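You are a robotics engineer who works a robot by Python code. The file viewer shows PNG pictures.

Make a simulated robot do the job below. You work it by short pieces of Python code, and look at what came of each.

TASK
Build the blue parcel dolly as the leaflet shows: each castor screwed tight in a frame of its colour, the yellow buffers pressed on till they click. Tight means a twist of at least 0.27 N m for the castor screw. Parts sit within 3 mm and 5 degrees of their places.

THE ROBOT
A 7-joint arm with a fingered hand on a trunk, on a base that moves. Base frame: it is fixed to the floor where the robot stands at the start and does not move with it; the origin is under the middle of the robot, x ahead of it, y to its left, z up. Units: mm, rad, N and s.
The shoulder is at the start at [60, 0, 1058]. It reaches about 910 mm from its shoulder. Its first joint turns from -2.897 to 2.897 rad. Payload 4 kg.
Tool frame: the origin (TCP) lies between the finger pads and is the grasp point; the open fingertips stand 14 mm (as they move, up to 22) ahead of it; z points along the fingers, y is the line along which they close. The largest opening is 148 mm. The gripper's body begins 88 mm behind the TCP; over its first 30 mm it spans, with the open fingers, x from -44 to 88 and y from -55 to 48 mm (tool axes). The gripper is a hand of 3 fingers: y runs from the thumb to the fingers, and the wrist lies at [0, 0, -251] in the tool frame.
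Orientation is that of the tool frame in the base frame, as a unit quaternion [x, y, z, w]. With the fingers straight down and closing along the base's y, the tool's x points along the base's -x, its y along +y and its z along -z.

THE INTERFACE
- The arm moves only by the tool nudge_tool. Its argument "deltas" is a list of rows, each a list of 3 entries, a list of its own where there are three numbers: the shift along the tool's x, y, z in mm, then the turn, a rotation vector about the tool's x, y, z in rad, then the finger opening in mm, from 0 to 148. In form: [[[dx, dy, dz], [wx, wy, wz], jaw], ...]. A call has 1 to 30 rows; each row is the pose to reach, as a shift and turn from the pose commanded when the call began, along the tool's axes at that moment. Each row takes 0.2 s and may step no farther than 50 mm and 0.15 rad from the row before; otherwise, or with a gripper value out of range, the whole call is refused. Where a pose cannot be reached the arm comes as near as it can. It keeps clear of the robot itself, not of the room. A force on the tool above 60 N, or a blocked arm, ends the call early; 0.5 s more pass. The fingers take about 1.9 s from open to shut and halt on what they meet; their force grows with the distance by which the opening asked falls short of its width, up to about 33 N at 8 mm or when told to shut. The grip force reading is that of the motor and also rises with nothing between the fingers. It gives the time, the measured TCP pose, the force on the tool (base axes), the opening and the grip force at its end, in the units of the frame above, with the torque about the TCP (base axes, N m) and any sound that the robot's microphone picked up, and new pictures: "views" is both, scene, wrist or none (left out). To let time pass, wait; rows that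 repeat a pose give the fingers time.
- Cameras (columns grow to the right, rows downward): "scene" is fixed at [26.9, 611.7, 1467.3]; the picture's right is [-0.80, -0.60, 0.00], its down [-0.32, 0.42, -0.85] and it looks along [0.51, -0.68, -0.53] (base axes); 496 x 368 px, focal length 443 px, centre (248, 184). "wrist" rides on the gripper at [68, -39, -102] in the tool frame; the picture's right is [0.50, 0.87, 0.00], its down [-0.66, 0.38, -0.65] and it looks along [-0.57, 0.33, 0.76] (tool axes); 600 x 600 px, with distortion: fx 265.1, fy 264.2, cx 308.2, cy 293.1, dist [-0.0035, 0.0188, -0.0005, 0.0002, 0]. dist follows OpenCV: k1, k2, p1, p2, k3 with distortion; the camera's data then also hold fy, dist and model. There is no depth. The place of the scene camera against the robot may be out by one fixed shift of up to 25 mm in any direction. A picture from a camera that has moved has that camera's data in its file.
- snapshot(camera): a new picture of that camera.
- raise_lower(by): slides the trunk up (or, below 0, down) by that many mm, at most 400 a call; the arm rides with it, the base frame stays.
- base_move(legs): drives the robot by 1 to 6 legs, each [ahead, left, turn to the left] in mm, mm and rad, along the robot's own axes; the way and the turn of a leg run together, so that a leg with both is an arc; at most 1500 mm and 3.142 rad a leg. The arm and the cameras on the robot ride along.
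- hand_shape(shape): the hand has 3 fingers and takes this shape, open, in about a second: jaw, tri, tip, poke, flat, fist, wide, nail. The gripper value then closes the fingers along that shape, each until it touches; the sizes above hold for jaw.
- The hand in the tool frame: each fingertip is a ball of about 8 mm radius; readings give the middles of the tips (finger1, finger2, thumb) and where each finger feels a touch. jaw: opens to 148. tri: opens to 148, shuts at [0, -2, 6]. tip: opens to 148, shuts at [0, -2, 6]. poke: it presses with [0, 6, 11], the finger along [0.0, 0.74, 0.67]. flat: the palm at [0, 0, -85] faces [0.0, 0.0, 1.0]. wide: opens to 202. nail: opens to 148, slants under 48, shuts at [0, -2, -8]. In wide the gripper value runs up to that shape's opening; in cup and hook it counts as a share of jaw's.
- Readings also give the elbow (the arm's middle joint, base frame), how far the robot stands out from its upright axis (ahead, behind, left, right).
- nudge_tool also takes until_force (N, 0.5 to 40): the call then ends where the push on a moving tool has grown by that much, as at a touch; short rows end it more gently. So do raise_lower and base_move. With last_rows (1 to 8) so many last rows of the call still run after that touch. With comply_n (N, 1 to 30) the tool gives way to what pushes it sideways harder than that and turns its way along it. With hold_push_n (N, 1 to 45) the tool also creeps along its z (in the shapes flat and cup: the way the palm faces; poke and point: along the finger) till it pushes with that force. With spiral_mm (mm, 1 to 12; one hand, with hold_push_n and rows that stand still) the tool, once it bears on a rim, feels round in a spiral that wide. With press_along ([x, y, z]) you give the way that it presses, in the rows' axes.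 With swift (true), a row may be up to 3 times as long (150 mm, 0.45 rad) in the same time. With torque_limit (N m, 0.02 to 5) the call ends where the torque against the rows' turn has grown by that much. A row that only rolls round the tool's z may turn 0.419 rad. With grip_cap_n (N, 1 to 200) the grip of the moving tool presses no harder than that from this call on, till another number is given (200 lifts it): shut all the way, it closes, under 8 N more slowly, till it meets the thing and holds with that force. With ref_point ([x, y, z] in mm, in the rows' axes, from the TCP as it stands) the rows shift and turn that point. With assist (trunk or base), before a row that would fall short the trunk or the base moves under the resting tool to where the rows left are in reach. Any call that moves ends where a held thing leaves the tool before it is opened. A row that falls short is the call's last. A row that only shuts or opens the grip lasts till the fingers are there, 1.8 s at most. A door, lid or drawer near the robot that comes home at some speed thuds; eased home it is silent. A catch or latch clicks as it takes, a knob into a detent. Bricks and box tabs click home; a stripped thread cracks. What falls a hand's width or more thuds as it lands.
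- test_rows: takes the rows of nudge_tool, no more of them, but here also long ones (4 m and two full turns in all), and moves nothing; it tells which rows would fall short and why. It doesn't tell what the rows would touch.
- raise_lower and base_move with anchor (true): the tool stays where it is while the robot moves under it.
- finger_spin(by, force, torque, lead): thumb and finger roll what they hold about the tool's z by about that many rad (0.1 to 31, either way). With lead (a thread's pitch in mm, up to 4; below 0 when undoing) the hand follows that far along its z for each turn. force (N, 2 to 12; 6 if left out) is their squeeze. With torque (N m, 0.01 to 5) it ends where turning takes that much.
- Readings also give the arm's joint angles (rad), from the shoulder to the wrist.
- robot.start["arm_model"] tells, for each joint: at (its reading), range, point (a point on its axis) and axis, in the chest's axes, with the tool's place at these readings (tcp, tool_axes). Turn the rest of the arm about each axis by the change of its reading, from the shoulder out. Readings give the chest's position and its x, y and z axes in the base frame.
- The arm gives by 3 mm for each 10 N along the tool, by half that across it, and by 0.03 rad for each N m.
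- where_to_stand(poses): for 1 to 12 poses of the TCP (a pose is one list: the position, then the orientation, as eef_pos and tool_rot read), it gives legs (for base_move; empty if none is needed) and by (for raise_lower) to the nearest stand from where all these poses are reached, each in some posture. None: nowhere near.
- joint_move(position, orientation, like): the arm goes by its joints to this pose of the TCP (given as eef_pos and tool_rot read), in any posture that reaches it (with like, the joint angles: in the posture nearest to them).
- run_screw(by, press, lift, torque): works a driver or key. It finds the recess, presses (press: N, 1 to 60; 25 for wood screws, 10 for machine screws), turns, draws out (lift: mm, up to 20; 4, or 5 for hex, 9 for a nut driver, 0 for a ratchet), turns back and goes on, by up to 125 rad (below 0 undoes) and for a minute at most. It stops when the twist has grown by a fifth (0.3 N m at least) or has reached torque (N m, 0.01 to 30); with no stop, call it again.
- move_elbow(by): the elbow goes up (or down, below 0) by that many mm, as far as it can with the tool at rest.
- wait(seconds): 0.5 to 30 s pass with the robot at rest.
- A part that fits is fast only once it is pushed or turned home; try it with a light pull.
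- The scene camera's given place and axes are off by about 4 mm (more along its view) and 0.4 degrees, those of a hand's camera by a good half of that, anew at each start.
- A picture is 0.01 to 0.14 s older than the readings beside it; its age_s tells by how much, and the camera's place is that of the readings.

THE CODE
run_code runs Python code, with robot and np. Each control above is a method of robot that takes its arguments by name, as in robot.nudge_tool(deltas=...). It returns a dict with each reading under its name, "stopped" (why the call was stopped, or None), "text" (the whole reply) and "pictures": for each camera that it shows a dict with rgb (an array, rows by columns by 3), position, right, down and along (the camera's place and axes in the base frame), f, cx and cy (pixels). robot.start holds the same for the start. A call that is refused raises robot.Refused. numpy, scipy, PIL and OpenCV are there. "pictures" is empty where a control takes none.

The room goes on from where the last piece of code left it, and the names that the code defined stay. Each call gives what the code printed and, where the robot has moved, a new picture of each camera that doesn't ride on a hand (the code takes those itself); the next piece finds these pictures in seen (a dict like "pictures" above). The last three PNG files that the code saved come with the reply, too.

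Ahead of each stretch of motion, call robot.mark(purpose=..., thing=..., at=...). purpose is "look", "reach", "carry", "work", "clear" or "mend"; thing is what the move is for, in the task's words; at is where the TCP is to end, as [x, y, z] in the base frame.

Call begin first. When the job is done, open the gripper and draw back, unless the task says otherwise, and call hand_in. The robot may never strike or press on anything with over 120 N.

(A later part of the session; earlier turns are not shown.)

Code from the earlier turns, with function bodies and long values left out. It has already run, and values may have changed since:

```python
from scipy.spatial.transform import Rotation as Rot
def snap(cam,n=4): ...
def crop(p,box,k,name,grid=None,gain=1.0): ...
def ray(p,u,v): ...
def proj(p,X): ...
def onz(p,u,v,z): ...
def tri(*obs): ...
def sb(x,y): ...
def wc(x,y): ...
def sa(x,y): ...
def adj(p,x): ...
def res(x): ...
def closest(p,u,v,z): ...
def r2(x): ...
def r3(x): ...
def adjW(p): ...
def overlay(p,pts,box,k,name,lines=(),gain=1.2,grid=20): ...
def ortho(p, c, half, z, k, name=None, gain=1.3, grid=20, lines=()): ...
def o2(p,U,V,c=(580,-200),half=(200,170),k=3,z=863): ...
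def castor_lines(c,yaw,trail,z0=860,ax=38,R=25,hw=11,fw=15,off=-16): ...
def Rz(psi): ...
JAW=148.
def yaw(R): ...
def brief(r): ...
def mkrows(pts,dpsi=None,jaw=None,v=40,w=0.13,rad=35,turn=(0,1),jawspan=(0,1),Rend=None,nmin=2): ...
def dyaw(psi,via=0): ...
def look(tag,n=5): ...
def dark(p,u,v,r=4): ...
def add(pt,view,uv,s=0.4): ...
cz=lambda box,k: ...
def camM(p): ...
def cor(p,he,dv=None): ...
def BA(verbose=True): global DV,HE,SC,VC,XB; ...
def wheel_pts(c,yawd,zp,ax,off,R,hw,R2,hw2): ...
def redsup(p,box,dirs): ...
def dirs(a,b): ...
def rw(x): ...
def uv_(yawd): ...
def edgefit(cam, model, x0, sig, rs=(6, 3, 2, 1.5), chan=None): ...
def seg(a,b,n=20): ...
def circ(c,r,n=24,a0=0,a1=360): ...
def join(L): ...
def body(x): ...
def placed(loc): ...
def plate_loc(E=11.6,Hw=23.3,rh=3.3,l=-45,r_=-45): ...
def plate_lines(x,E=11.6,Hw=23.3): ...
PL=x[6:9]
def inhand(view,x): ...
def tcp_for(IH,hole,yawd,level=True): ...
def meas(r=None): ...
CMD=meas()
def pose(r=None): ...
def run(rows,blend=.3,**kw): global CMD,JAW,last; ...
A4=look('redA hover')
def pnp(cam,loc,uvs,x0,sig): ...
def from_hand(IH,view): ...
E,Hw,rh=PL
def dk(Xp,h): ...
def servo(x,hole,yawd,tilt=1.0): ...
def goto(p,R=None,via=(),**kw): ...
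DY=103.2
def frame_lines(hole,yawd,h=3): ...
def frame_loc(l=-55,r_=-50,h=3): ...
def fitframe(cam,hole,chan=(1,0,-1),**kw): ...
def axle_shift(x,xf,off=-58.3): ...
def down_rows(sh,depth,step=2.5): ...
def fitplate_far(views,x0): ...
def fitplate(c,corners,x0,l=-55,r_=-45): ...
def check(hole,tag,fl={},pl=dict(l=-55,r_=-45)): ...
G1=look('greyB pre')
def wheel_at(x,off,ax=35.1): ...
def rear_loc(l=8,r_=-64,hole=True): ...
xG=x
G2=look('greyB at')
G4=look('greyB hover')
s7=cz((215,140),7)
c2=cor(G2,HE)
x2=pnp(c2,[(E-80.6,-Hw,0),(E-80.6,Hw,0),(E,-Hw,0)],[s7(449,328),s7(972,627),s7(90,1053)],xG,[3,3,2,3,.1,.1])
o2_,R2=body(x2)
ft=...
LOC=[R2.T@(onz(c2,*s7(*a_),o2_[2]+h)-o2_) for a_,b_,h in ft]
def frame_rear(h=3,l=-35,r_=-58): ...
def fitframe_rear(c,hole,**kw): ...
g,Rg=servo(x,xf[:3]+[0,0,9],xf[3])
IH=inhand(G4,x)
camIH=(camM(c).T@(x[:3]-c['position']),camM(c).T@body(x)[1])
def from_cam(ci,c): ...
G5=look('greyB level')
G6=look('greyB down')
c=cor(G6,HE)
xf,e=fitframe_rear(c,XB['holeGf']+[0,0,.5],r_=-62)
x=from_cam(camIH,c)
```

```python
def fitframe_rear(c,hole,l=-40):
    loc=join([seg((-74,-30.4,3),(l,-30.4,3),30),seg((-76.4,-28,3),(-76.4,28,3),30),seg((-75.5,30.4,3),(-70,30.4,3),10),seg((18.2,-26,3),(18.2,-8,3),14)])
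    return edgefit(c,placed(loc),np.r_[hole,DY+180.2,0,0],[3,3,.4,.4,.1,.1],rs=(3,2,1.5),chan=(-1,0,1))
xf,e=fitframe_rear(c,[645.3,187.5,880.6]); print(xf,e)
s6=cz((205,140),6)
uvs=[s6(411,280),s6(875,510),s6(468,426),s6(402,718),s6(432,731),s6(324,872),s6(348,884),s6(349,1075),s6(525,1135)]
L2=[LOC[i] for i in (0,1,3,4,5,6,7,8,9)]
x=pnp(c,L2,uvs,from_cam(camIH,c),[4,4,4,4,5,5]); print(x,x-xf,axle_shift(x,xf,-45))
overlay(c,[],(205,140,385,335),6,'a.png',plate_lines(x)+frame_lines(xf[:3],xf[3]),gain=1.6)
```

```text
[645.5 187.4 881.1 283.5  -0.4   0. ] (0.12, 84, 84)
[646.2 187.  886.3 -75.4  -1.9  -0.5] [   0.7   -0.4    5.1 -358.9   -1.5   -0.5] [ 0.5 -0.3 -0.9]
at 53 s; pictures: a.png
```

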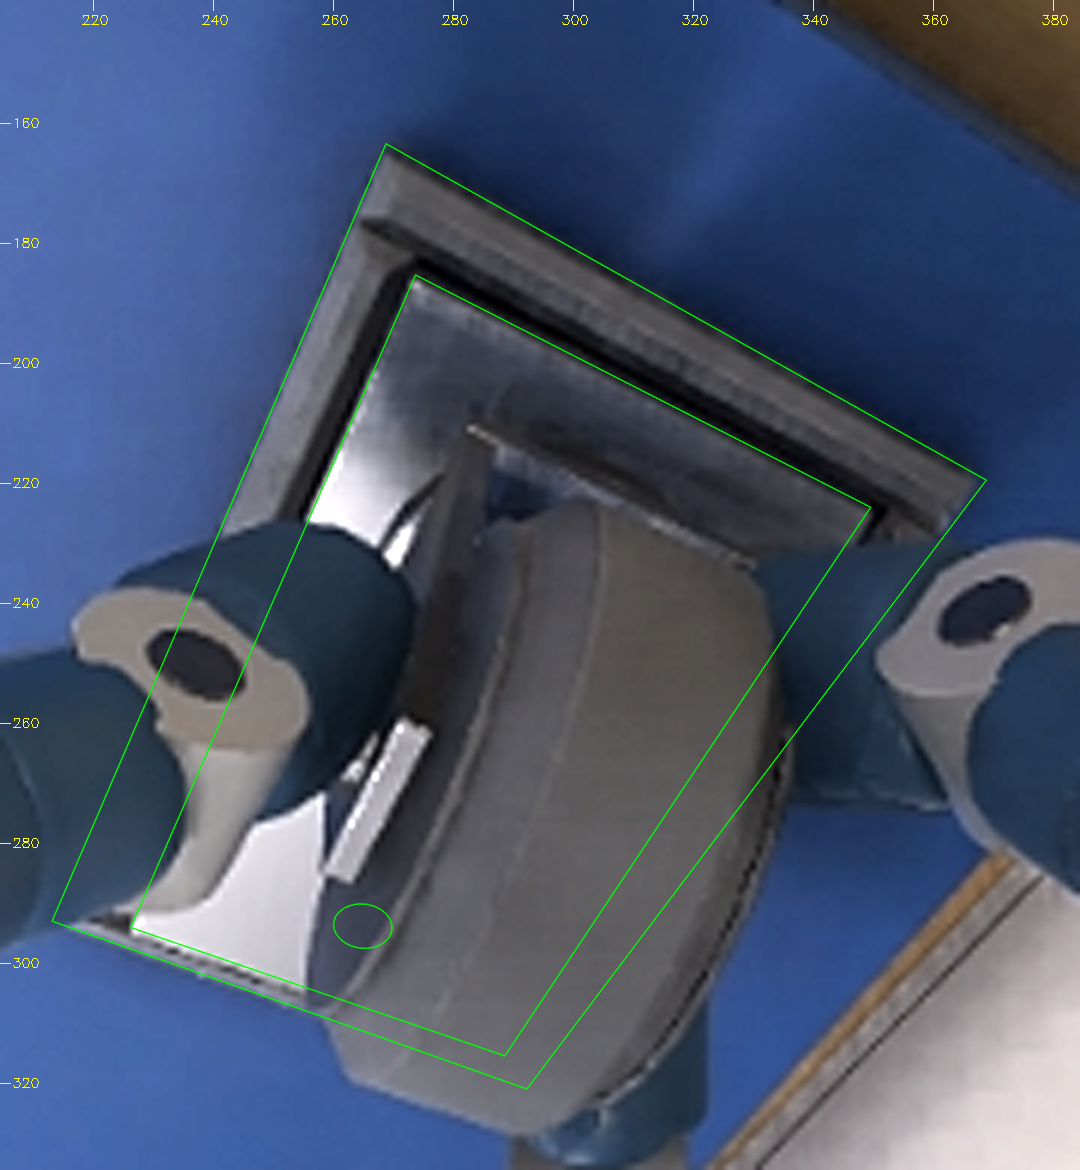

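```python
robot.mark(purpose='work',thing='grey castor',at=[640.6,233.4,918.5])
rows=[[[1.0*min(1,i/3),0,0],[0,0,0.014*min(1,i/3)],JAW] for i in range(1,6)]
run(rows,hold_push_n=6); G7=look('greyB pressed'); c=cor(G7,HE)
xf,e=fitframe_rear(c,[645.3,187.5,880.6]); print(xf,e)
overlay(c,[],(205,140,385,335),6,'a.png',plate_lines(xf+[0,0,3.3,0,0,0]),gain=1.6)
```

```text
pos [641.3 235.2 920.7] yaw 102.2 tilt [1.3 0.7] F [0.6, 1.5, 5.3] T [-0.07, 0.13, -0.02] open 32.0 gf 28.3 stop None
   q [-0.094, 0.958, 0.532, 1.269, -0.506, 1.021, 0.482] tips [[15.7, 9.2, 3.3], [-17.4, 10.0, 3.7], [-0.1, -24.3, 4.2]]
   > mean force: [0.1, 0.44, 5.05]
   > touch: [[15.2, 5.8, 5.1], [-15.3, 6.8, 6.0], [-0.8, -19.9, 4.5]]
   > joints allow a turn about the tool's z of: [3.316, -3.84]
[646.9 187.6 880.5 283.5  -0.3   0. ] (0.12, 84, 84)
at 54 s; pictures: scene, a.png
```

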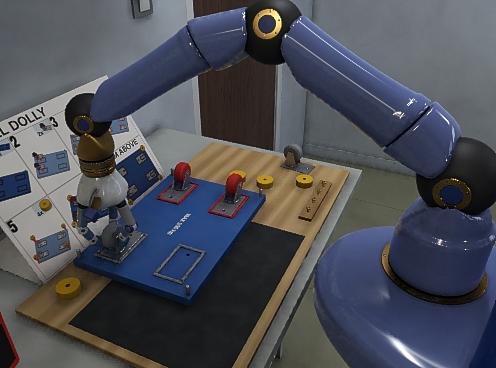

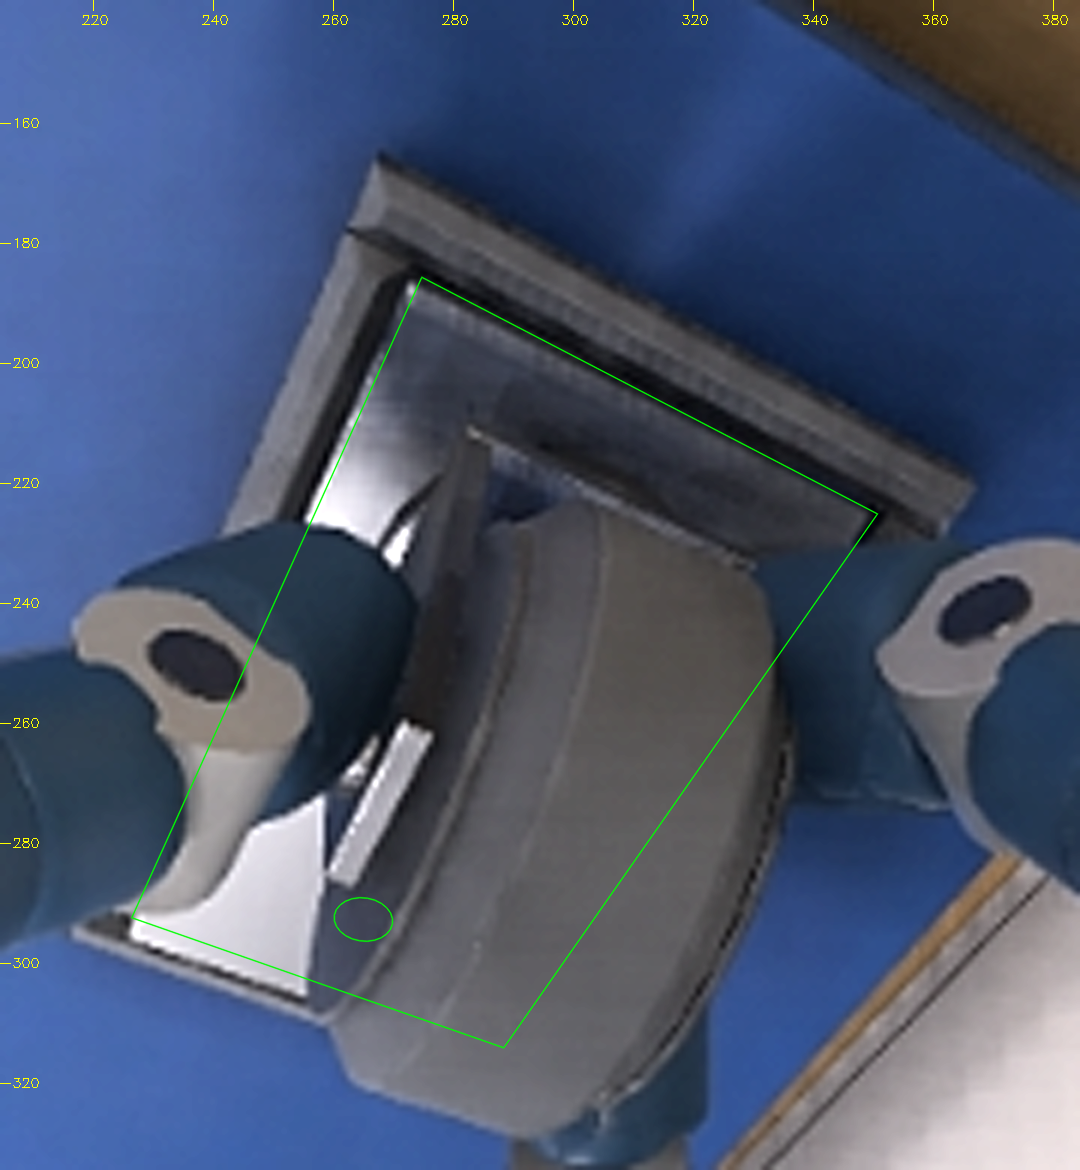

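```python
robot.mark(purpose='clear',thing='grey castor',at=[float(a) for a in CMD[0]])
run([[[0,0,-1.5],[0,0,0],62]]*2); G8=look('greyB free'); c=cor(G8,HE)
xf,e=fitframe_rear(c,[646,187.5,880.6],l=5); print(xf,e)
loc=join([rear_loc(l=8,r_=-58,hole=False),seg((E,-Hw+1,0),(E,-8,0),10)])
x,e=edgefit(c,placed(loc),xf+[0,0,3.3,0,0,0],[3,3,3,3,4,4],rs=(2.5,1.5)); print(x,e,x-xf)
overlay(c,[],(205,140,385,335),6,'a.png',plate_lines(x)+frame_lines(xf[:3],xf[3]),gain=1.6); crop(G8,(205,140,385,335),6,'b.png',20,1.6);
```

```text
dev [ 0.1 -0.1 -1.5] [0. 0. 0.]
pos [641.4 235.1 920.7] yaw 102.2 tilt [1.3 0.7] F [1.4, 0.7, 1.2] T [-0.02, -0.03, 0.03] open 37.3 gf 0.1 stop None
   q [-0.094, 0.955, 0.532, 1.272, -0.506, 1.019, 0.482] tips [[18.8, 10.8, 5.5], [-19.1, 12.2, 4.2], [-0.6, -27.8, 6.1]]
   > touch: [[17.9, 5.1, 4.6], [-19.4, 5.9, 5.7], -]
   > joints allow a turn about the tool's z of: [3.316, -3.84]
[646.6 187.3 880.7 283.6  -1.   -0. ] (0.12, 68, 84)
[646.7 187.9 884.8 284.2   0.2  -0. ] (0.11, 61, 71) [ 0.1  0.5  4.   0.6  1.2 -0. ]
at 55 s; pictures: scene, a.png, b.png
```

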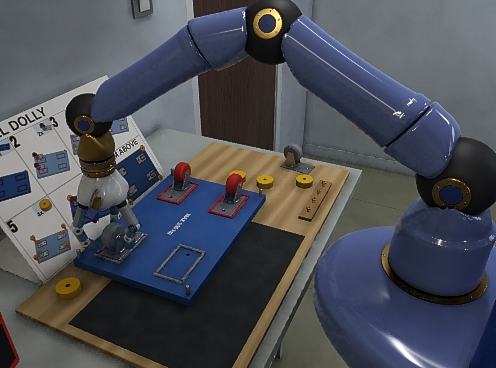

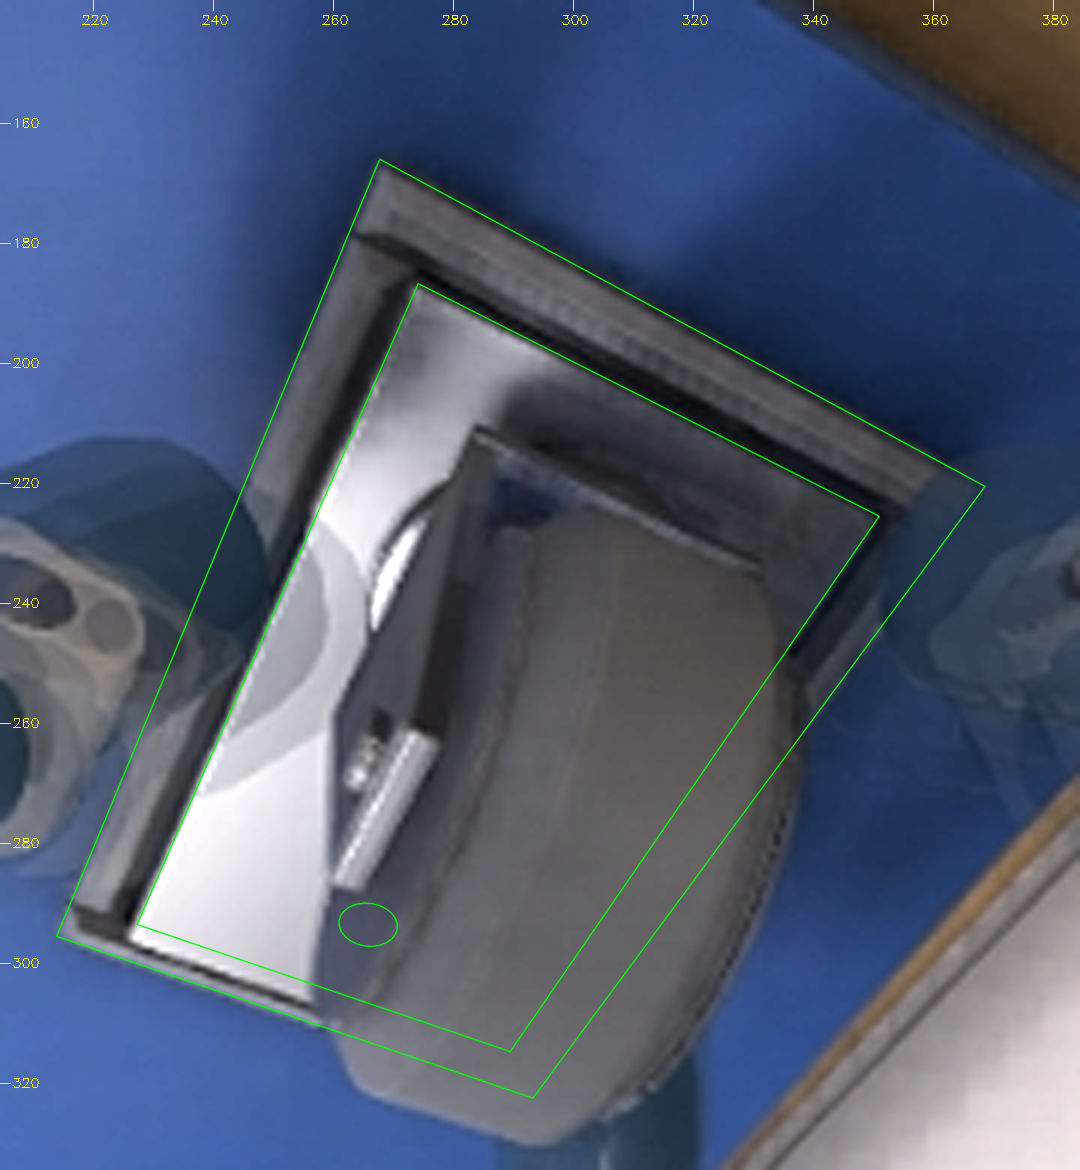

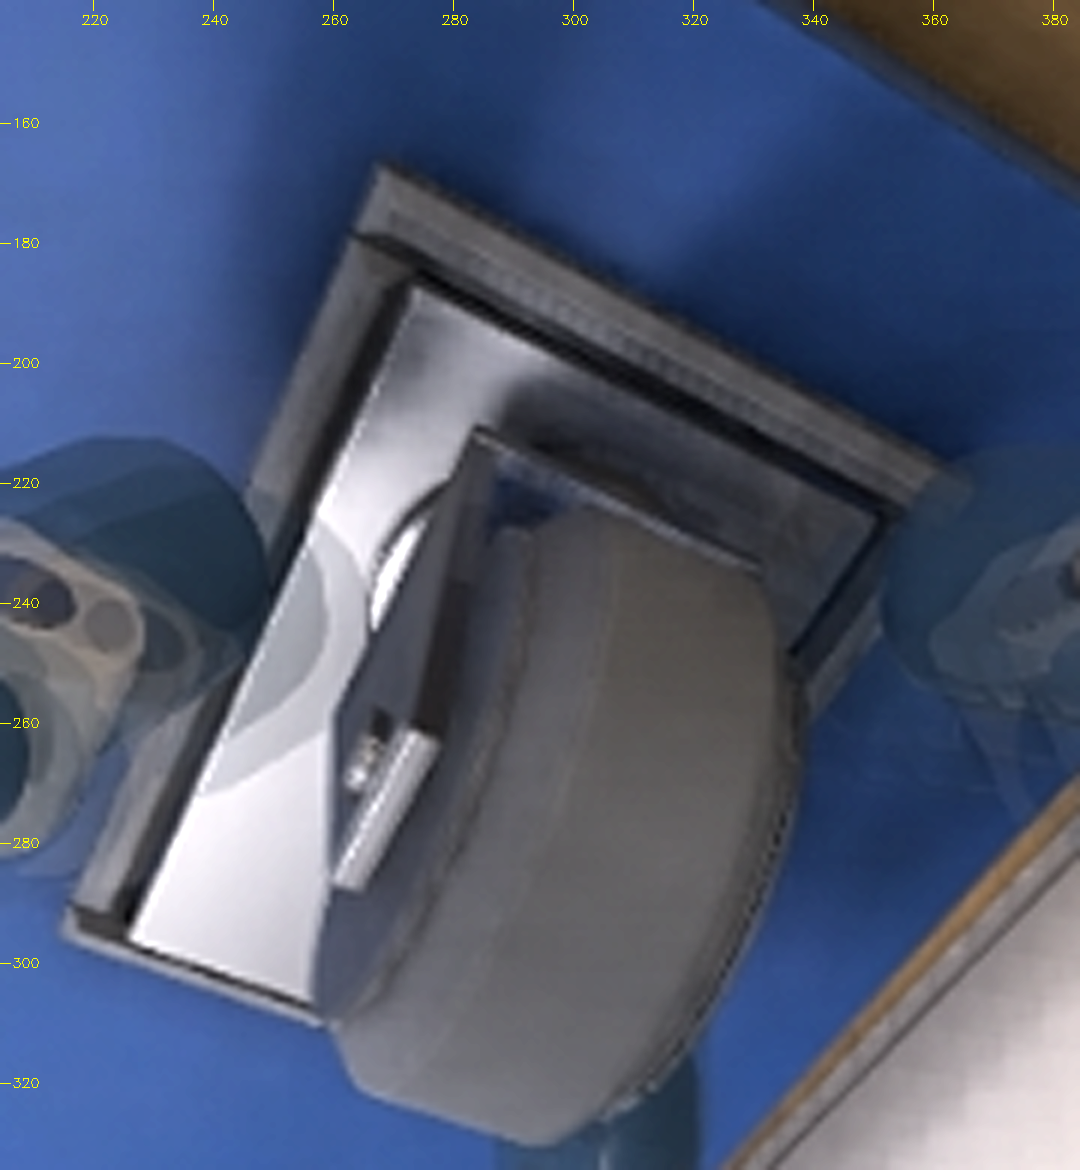

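```python
G8=look('greyB free'); c=cor(G8,HE)
locf=join([seg((-74,-30.4,3),(-50,-30.4,3),20),seg((-15,-30.4,3),(10,-30.4,3),10),seg((-76.4,-28,3),(-76.4,24,3),30),seg((-60,30.4,3),(-50,30.4,3),8)])
xf,e=edgefit(c,placed(locf),np.r_[646,187.5,880.6,283.5,0,0],[3,3,1,.4,.05,.05],rs=(3,2,1.5),chan=(-1,0,1)); print(xf,e)
x1=pnp(c,[(E-80.6,-Hw,0),(E-80.6,Hw,0),(E,-Hw,0)],[s6(413,285),s6(880,518),s6(129,940)],xf+[0,0,3.3,0,0,0],[3,3,3,3,3,3])
x,e=edgefit(c,placed(loc),x1,[3,3,3,3,4,4],rs=(2.5,1.5)); print(x1,x,e,x-xf)
overlay(c,[],(205,140,385,335),6,'a.png',plate_lines(x)+frame_lines(xf[:3],xf[3]),gain=1.6); crop(G8,(205,260,285,325),14,'b.png',20,1.3);
crop(snap('scene',6),(70,200,170,280),12,'c.png',20,1.6);
```

```text
[646.5 187.9 881.2 283.5   0.   -0. ] (0.11, 66, 68)
[646.6 188.  886.8 284.2  -1.3   0.3] [646.6 187.8 887.2 284.1  -1.8  -0.3] (0.11, 71, 71) [ 0.1 -0.   6.   0.6 -1.8 -0.3]
at 55 s; pictures: a.png, b.png, c.png
```

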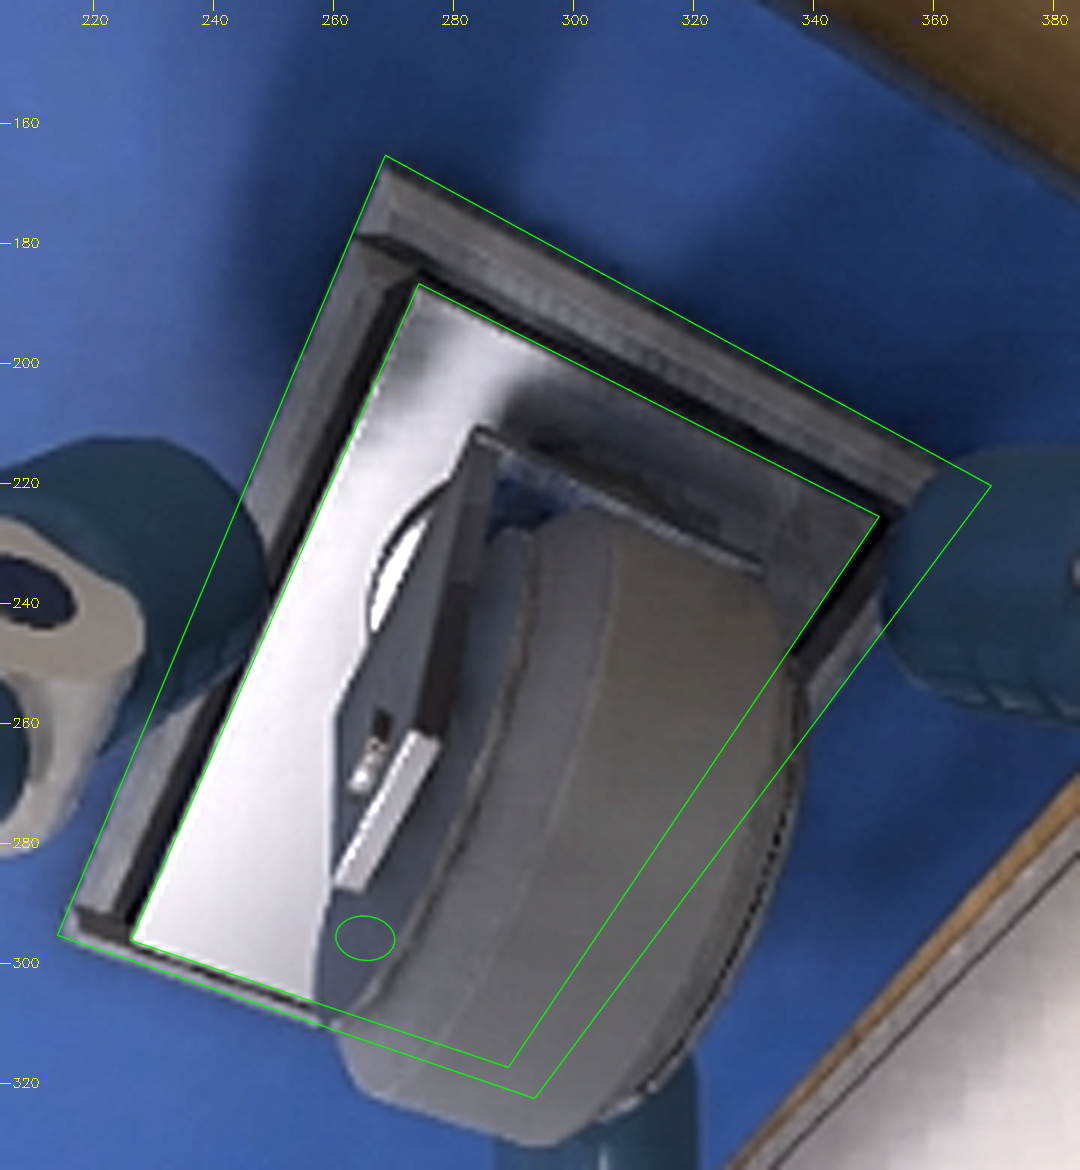

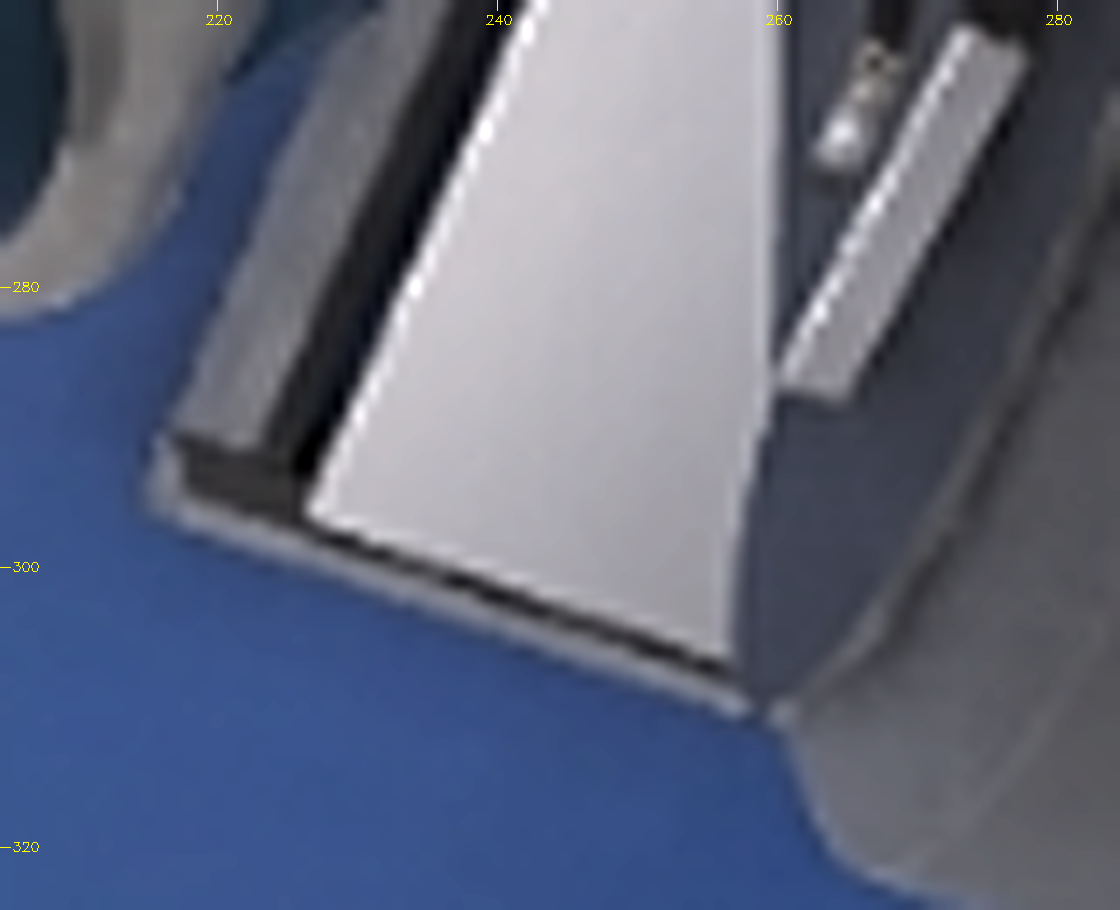

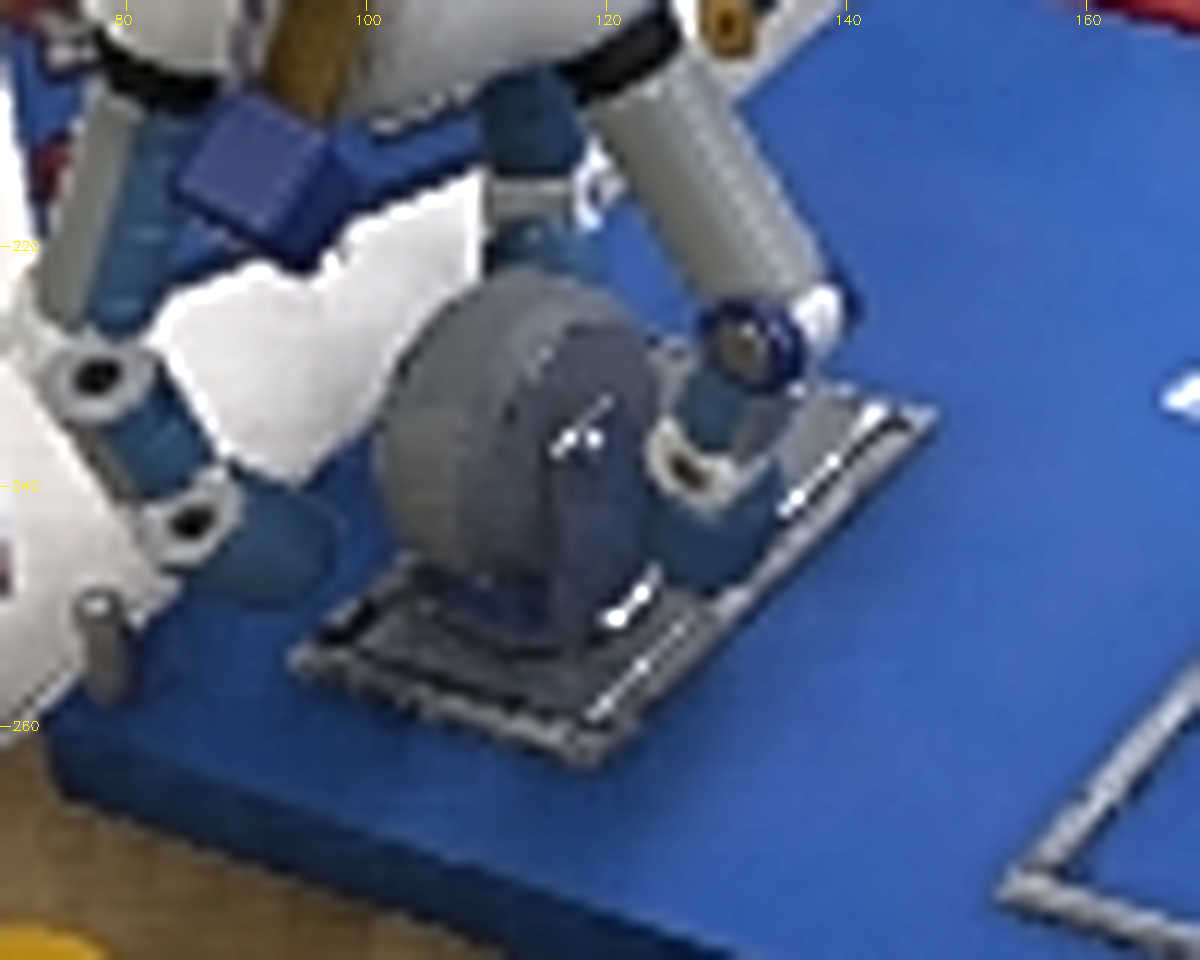

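```python
xx,e=edgefit(c2,placed(loc),x2,[3,3,3,3,4,4],rs=(2.5,1.5)); print(xx,e)
xx,e=edgefit(cor(G1,HE),placed(loc),xG,[3,3,3,3,4,4],rs=(2.5,1.5)); print(xx,e)
# the empty near grey frame, seen from its rear, for the bars' shape
crop(G4,(0,150,130,245),11,'a.png',20,1.4); crop(G8,(0,0,600,600),2,'b.png',50,1.3)
crop(A4,(490,195,580,275),14,'c.png',20,1.4);
```

```text
[ 741.2 -113.8  863.4   -4.4   -0.    -0.2] (0.11, 71, 71)
[ 740.7 -114.1  864.7   -4.6   -0.9   -0.5] (0.04, 69, 71)
at 55 s; pictures: a.png, b.png, c.png
```

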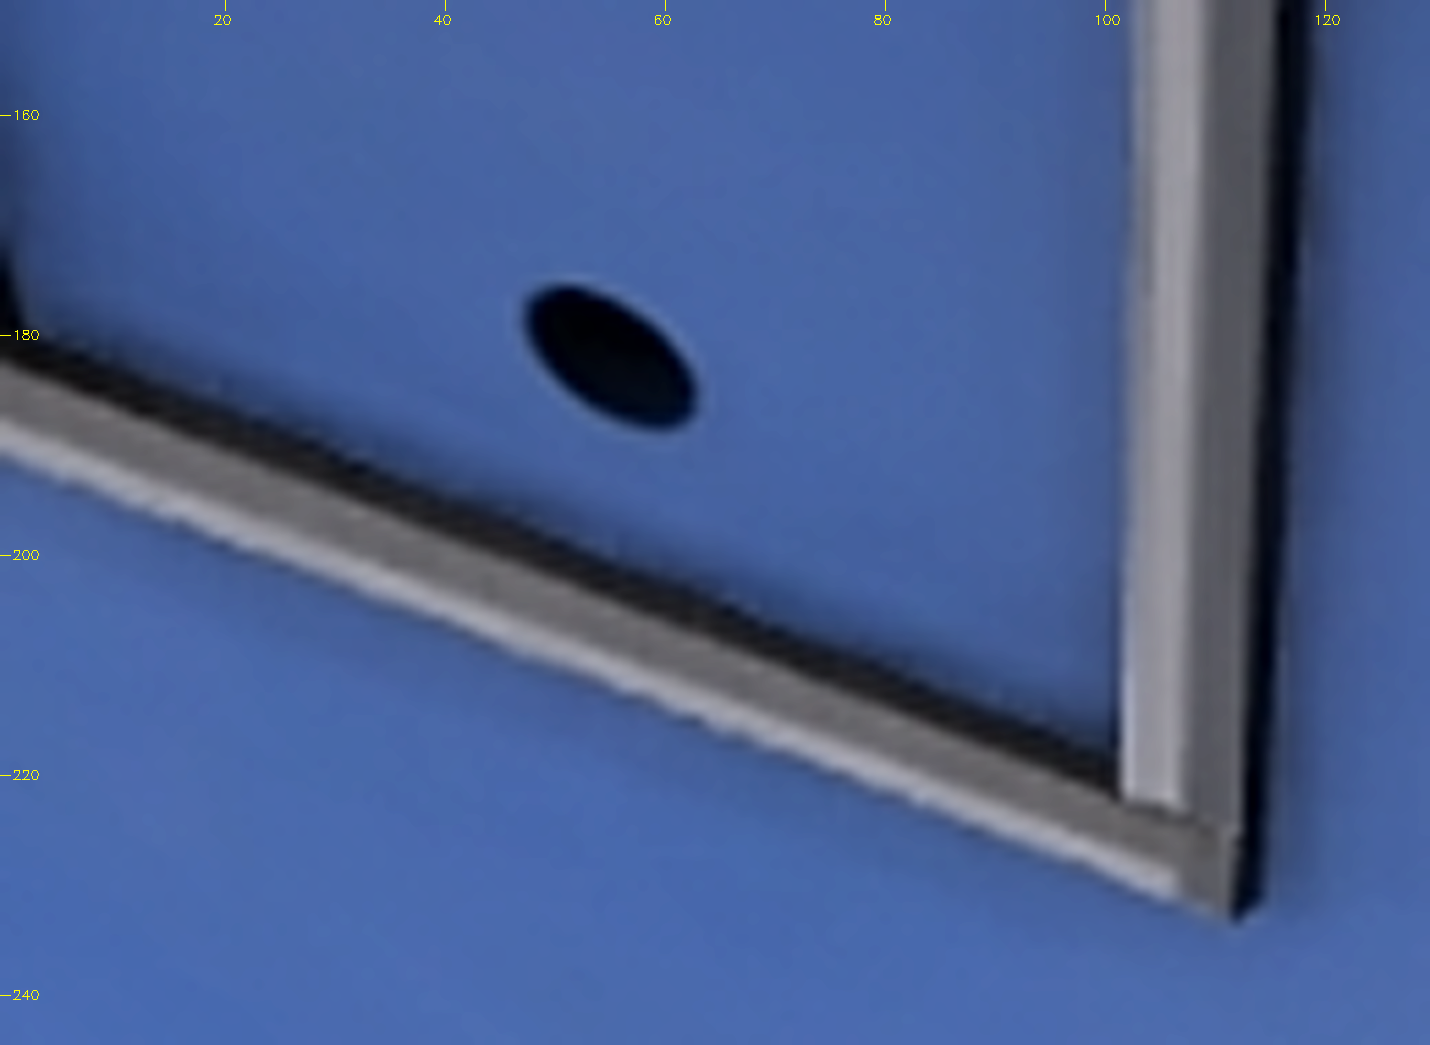

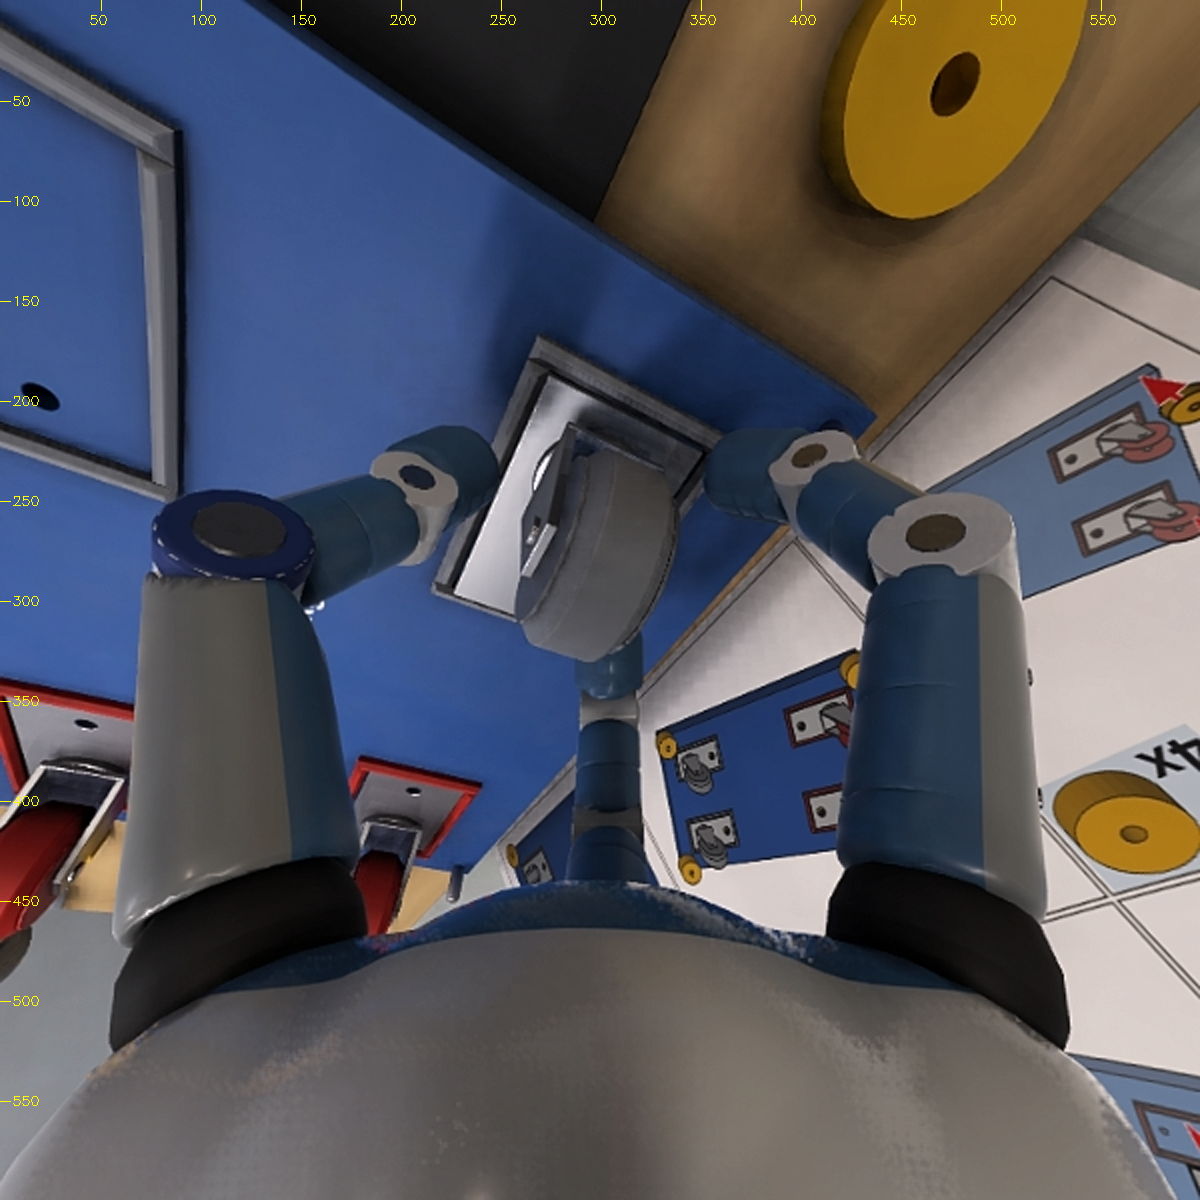

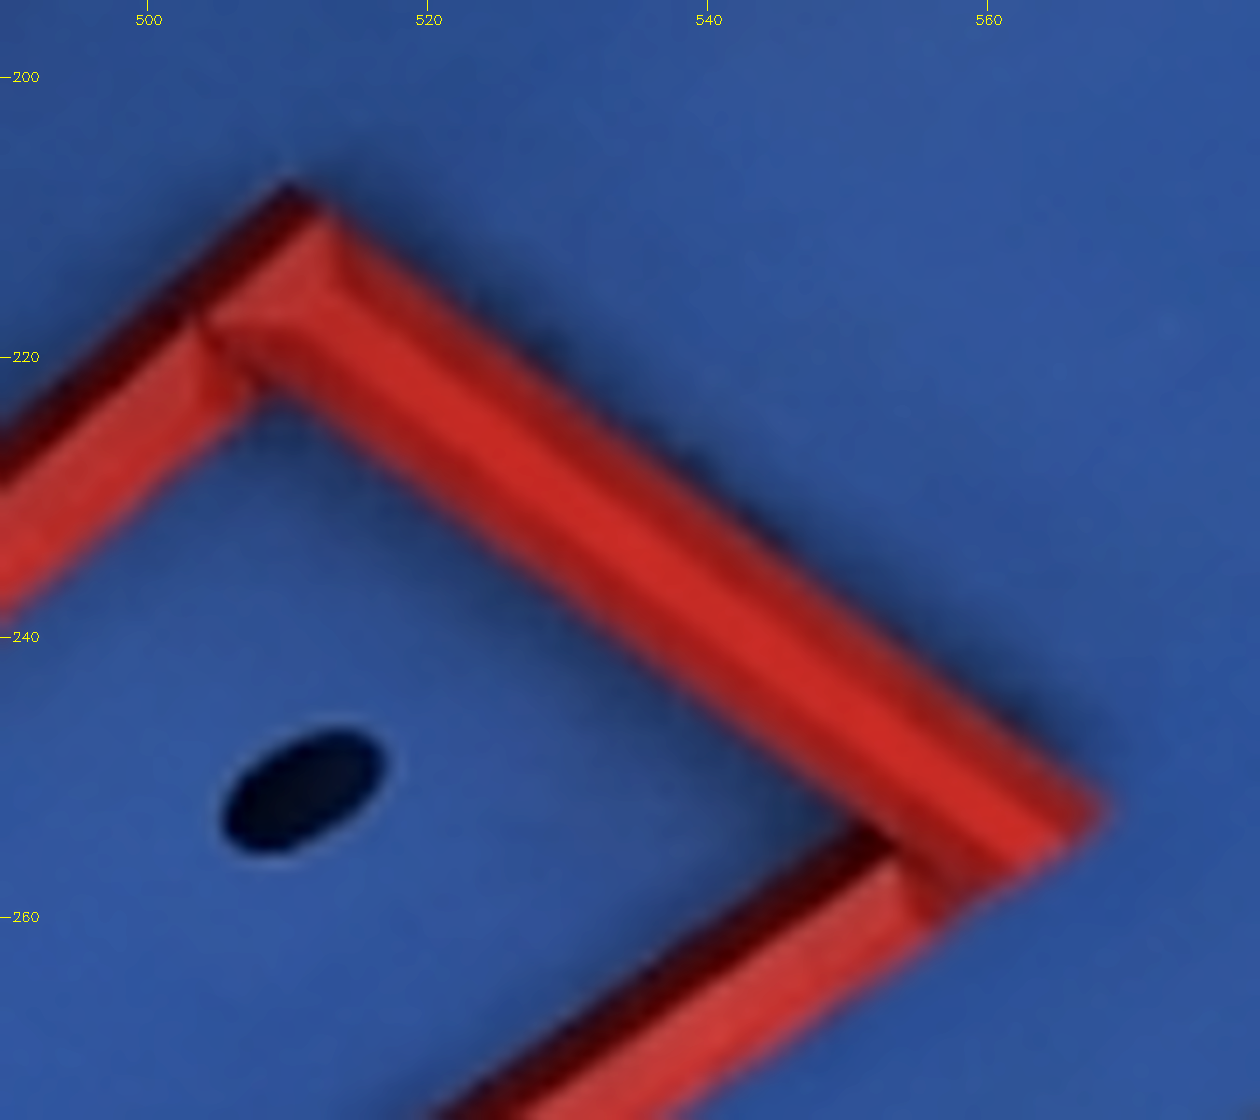

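```python
JAW=62.
robot.mark(purpose='mend',thing='grey castor',at=[641.1,236.5,920.7])
CMD=meas()
run([[[0,0,0],[0,0,0],0]],grip_cap_n=9)
run([[[1.6*i/3,0,0],[0,0,0.006*i/3],0] for i in (1,2,3)])
def greyfit(tag):
    w=look(tag); c=cor(w,HE)
    lf=join([seg((-74,-30.4,3),(-50,-30.4,3),20),seg((-76.4,-28,3),(-76.4,24,3),30),seg((18.2,-26,3),(18.2,-8,3),10)])
    xf,e=edgefit(c,placed(lf),np.r_[646.5,187.9,881.2,283.5,0,0],[3,3,.5,.3,.05,.05],rs=(3,2,1.5),chan=(-1,0,1)); print(xf,e)
    overlay(c,[],(205,140,385,335),6,'a.png',plate_lines(xf+[0,0,3.3,0,0,0]),gain=1.6); crop(w,(205,260,285,325),14,'b.png',20,1.3); return w,c,xf
G9,c,xf=greyfit('greyB shifted')
```

```text
dev [-1.8 -1.9 -1.5] [0.2 0.  0. ]
pos [639.6 233.2 919.2] yaw 102.2 tilt [1.3 0.9] F [-0.9, -0.7, -0.3] T [0.0, 0.02, 0.01] open 32.4 gf 6.5 stop None
   q [-0.093, 0.955, 0.532, 1.276, -0.506, 1.016, 0.482] tips [[21.1, 13.0, 6.1], [-20.2, 14.1, 5.0], [0.1, -23.8, 6.1]]
   > mean force: [-0.32, -0.19, 0.07]
   > touch: [[19.0, 7.1, 4.7], [-21.4, 8.2, 4.5], [0.0, -18.0, 5.8]]
   > joints allow a turn about the tool's z of: [3.316, -3.84]
dev [-1.1 -2.4 -0.9] [-0.1  0.2 -0.1]
pos [639.4 233.7 919.4] yaw 101.8 tilt [1.2 0.7] F [-0.8, -1.9, 0.0] T [-0.03, 0.0, 0.09] open 33.0 gf 8.5 stop None
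   q [-0.098, 0.958, 0.531, 1.271, -0.504, 1.019, 0.489] tips [[19.4, 12.4, 5.0], [-20.2, 12.6, 5.4], [0.1, -23.8, 6.1]]
   > touch: [[17.9, 6.0, 5.2], [-18.6, 8.0, 4.7], [0.4, -18.5, 6.0]]
   > joints allow a turn about the tool's z of: [3.316, -3.84]
[646.  187.4 882.4 283.5  -0.    0. ] (0.09, 60, 60)
at 58 s; pictures: scene, a.png, b.png
```

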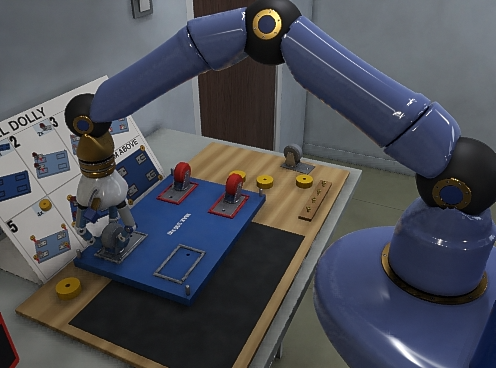

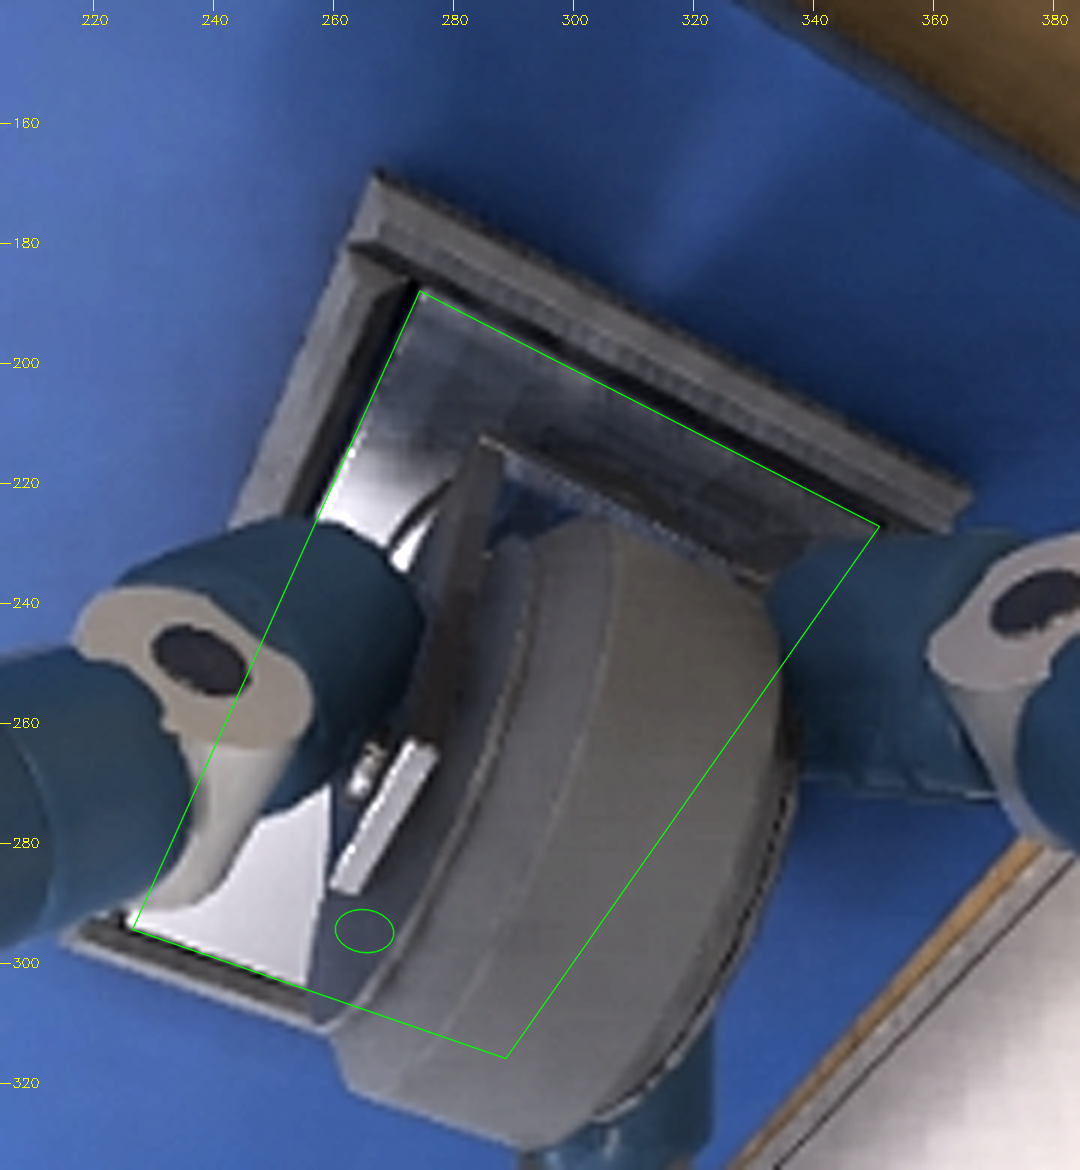

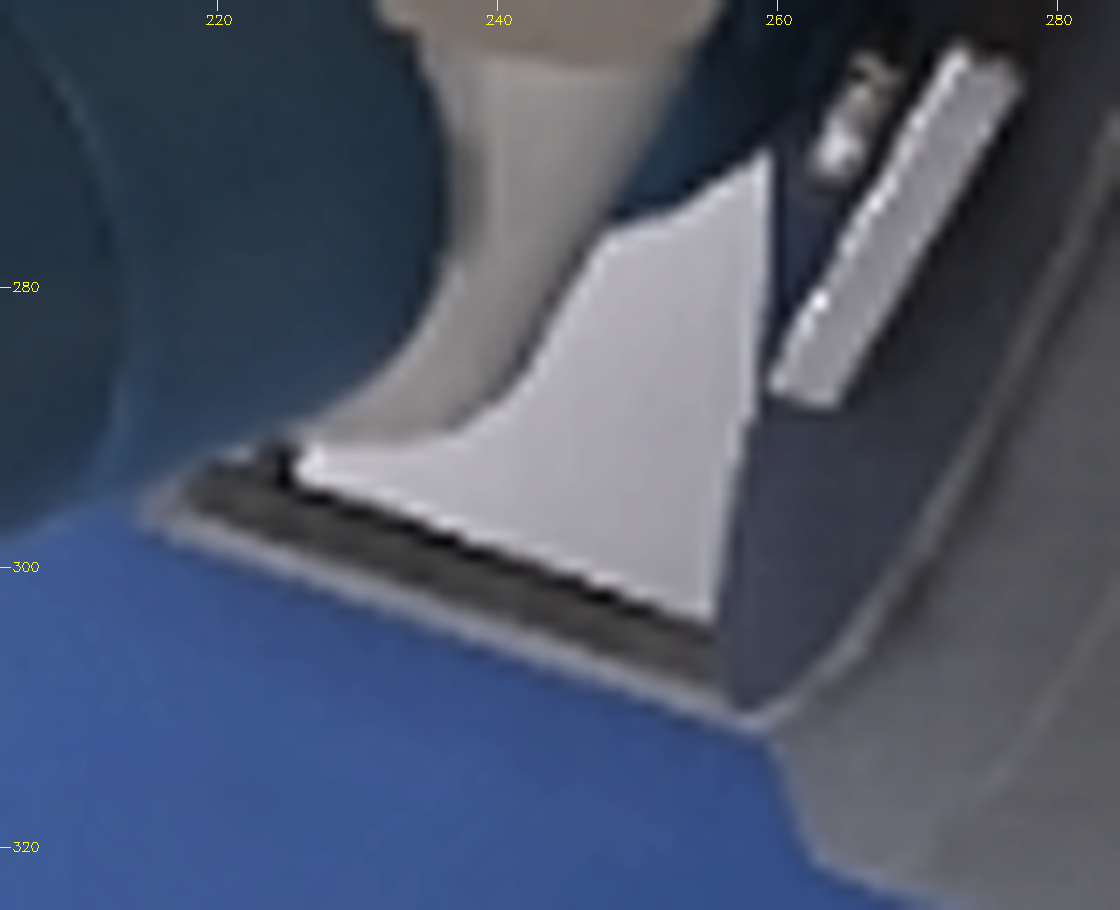

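```python
robot.mark(purpose='clear',thing='grey castor',at=[float(a) for a in CMD[0]])
run([[[0,0,0],[0,0,0],62]]); G10=look('greyB free2'); c=cor(G10,HE)
xf,e=edgefit(c,placed(locf),np.r_[646,187.5,881,283.5,0,0],[3,3,1,.4,.05,.05],rs=(3,2,1.5),chan=(-1,0,1)); print(xf,e)
x,e=edgefit(c,placed(loc),xf+[0,0,3.3,0,0,0],[3,3,3,3,4,4],rs=(2.5,1.5)); print(x,e,x-xf)
overlay(c,[],(205,140,385,335),5,'b.png',plate_lines(x),gain=1.6)
if abs((x-xf)[4])<1.0:
    xGA=np.array([510,-302.3,863,185.5,0,0]); u,v=uv_(185.5); g=xGA[:3]-45*u+4.3*Rz(185.5)[:,1]; g[2]=900
    p0=CMD[0]; rows=goto(g+[0,0,55],Rz(185.5),via=[[p0[0],p0[1],995],g+[0,0,95]],v=42,rad=40,turn=(.15,.9),jaw=70)
    print(len(rows),robot.test_rows(deltas=rows)['text'])
    robot.mark(purpose='reach',thing='second grey castor',at=[float(a) for a in g])
    run(rows); H1=look('greyA pre'); c=cor(H1,HE)
    x,e=edgefit(c,placed(plate_loc(*PL,l=-55,r_=-25)),xGA,[3,3,1.5,3,.1,.1]); print(x,e); xGA=x
    overlay(c,[],(100,0,600,400),3,'a.png',plate_lines(x)+wheel_at(x,-45))
```

```text
dev [-0.9  0.9 -1. ] [ 0.   0.  -0.2]
pos [639.3 236.3 919. ] yaw 101.6 tilt [1.2 0.8] F [0.1, 0.6, -0.1] T [0.0, 0.04, 0.0] open 62.7 gf 0.1 stop None
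   q [-0.098, 0.956, 0.531, 1.271, -0.504, 1.018, 0.49] tips [[32.3, 18.8, 6.0], [-34.4, 18.9, 5.9], [-0.9, -38.8, 6.9]]
   > mean force: [0.04, -0.28, 0.08]
   > joints allow a turn about the tool's z of: [3.316, -3.84]
[645.3 187.1 881.4 283.5   0.    0. ] (0.12, 68, 68)
[644.9 187.7 884.9 283.    0.1   0.9] (0.11, 71, 71) [-0.4  0.6  3.5 -0.5  0.1  0.9]
20 every row is in reach
fingertips at the last pose, as now bent (base frame): [[519.0, -278.0, 948.0], [585.0, -271.0, 948.0], [557.0, -333.0, 948.0]]
dev [-1.9 -0.9 -1.5] [-0.   0.2  0.1]
pos [ 552.5 -294.6  953.5] yaw -174.4 tilt [-0.2 -0. ] F [-1.0, 0.0, 1.0] T [-0.02, 0.01, 0.04] open 68.6 gf 0.1 stop None
   q [1.093, 0.909, 0.82, 1.431, -0.702, 1.11, -1.817] tips [[36.6, 20.7, 6.4], [-36.6, 21.0, 6.4], [-0.6, -42.2, 5.5]]
   > joints allow a turn about the tool's z of: [5.76, -1.396]
[ 511.8 -301.5  860.7  185.     0.     0. ] (0.12, 109, 109)
at 64 s; pictures: scene, b.png, a.png
```

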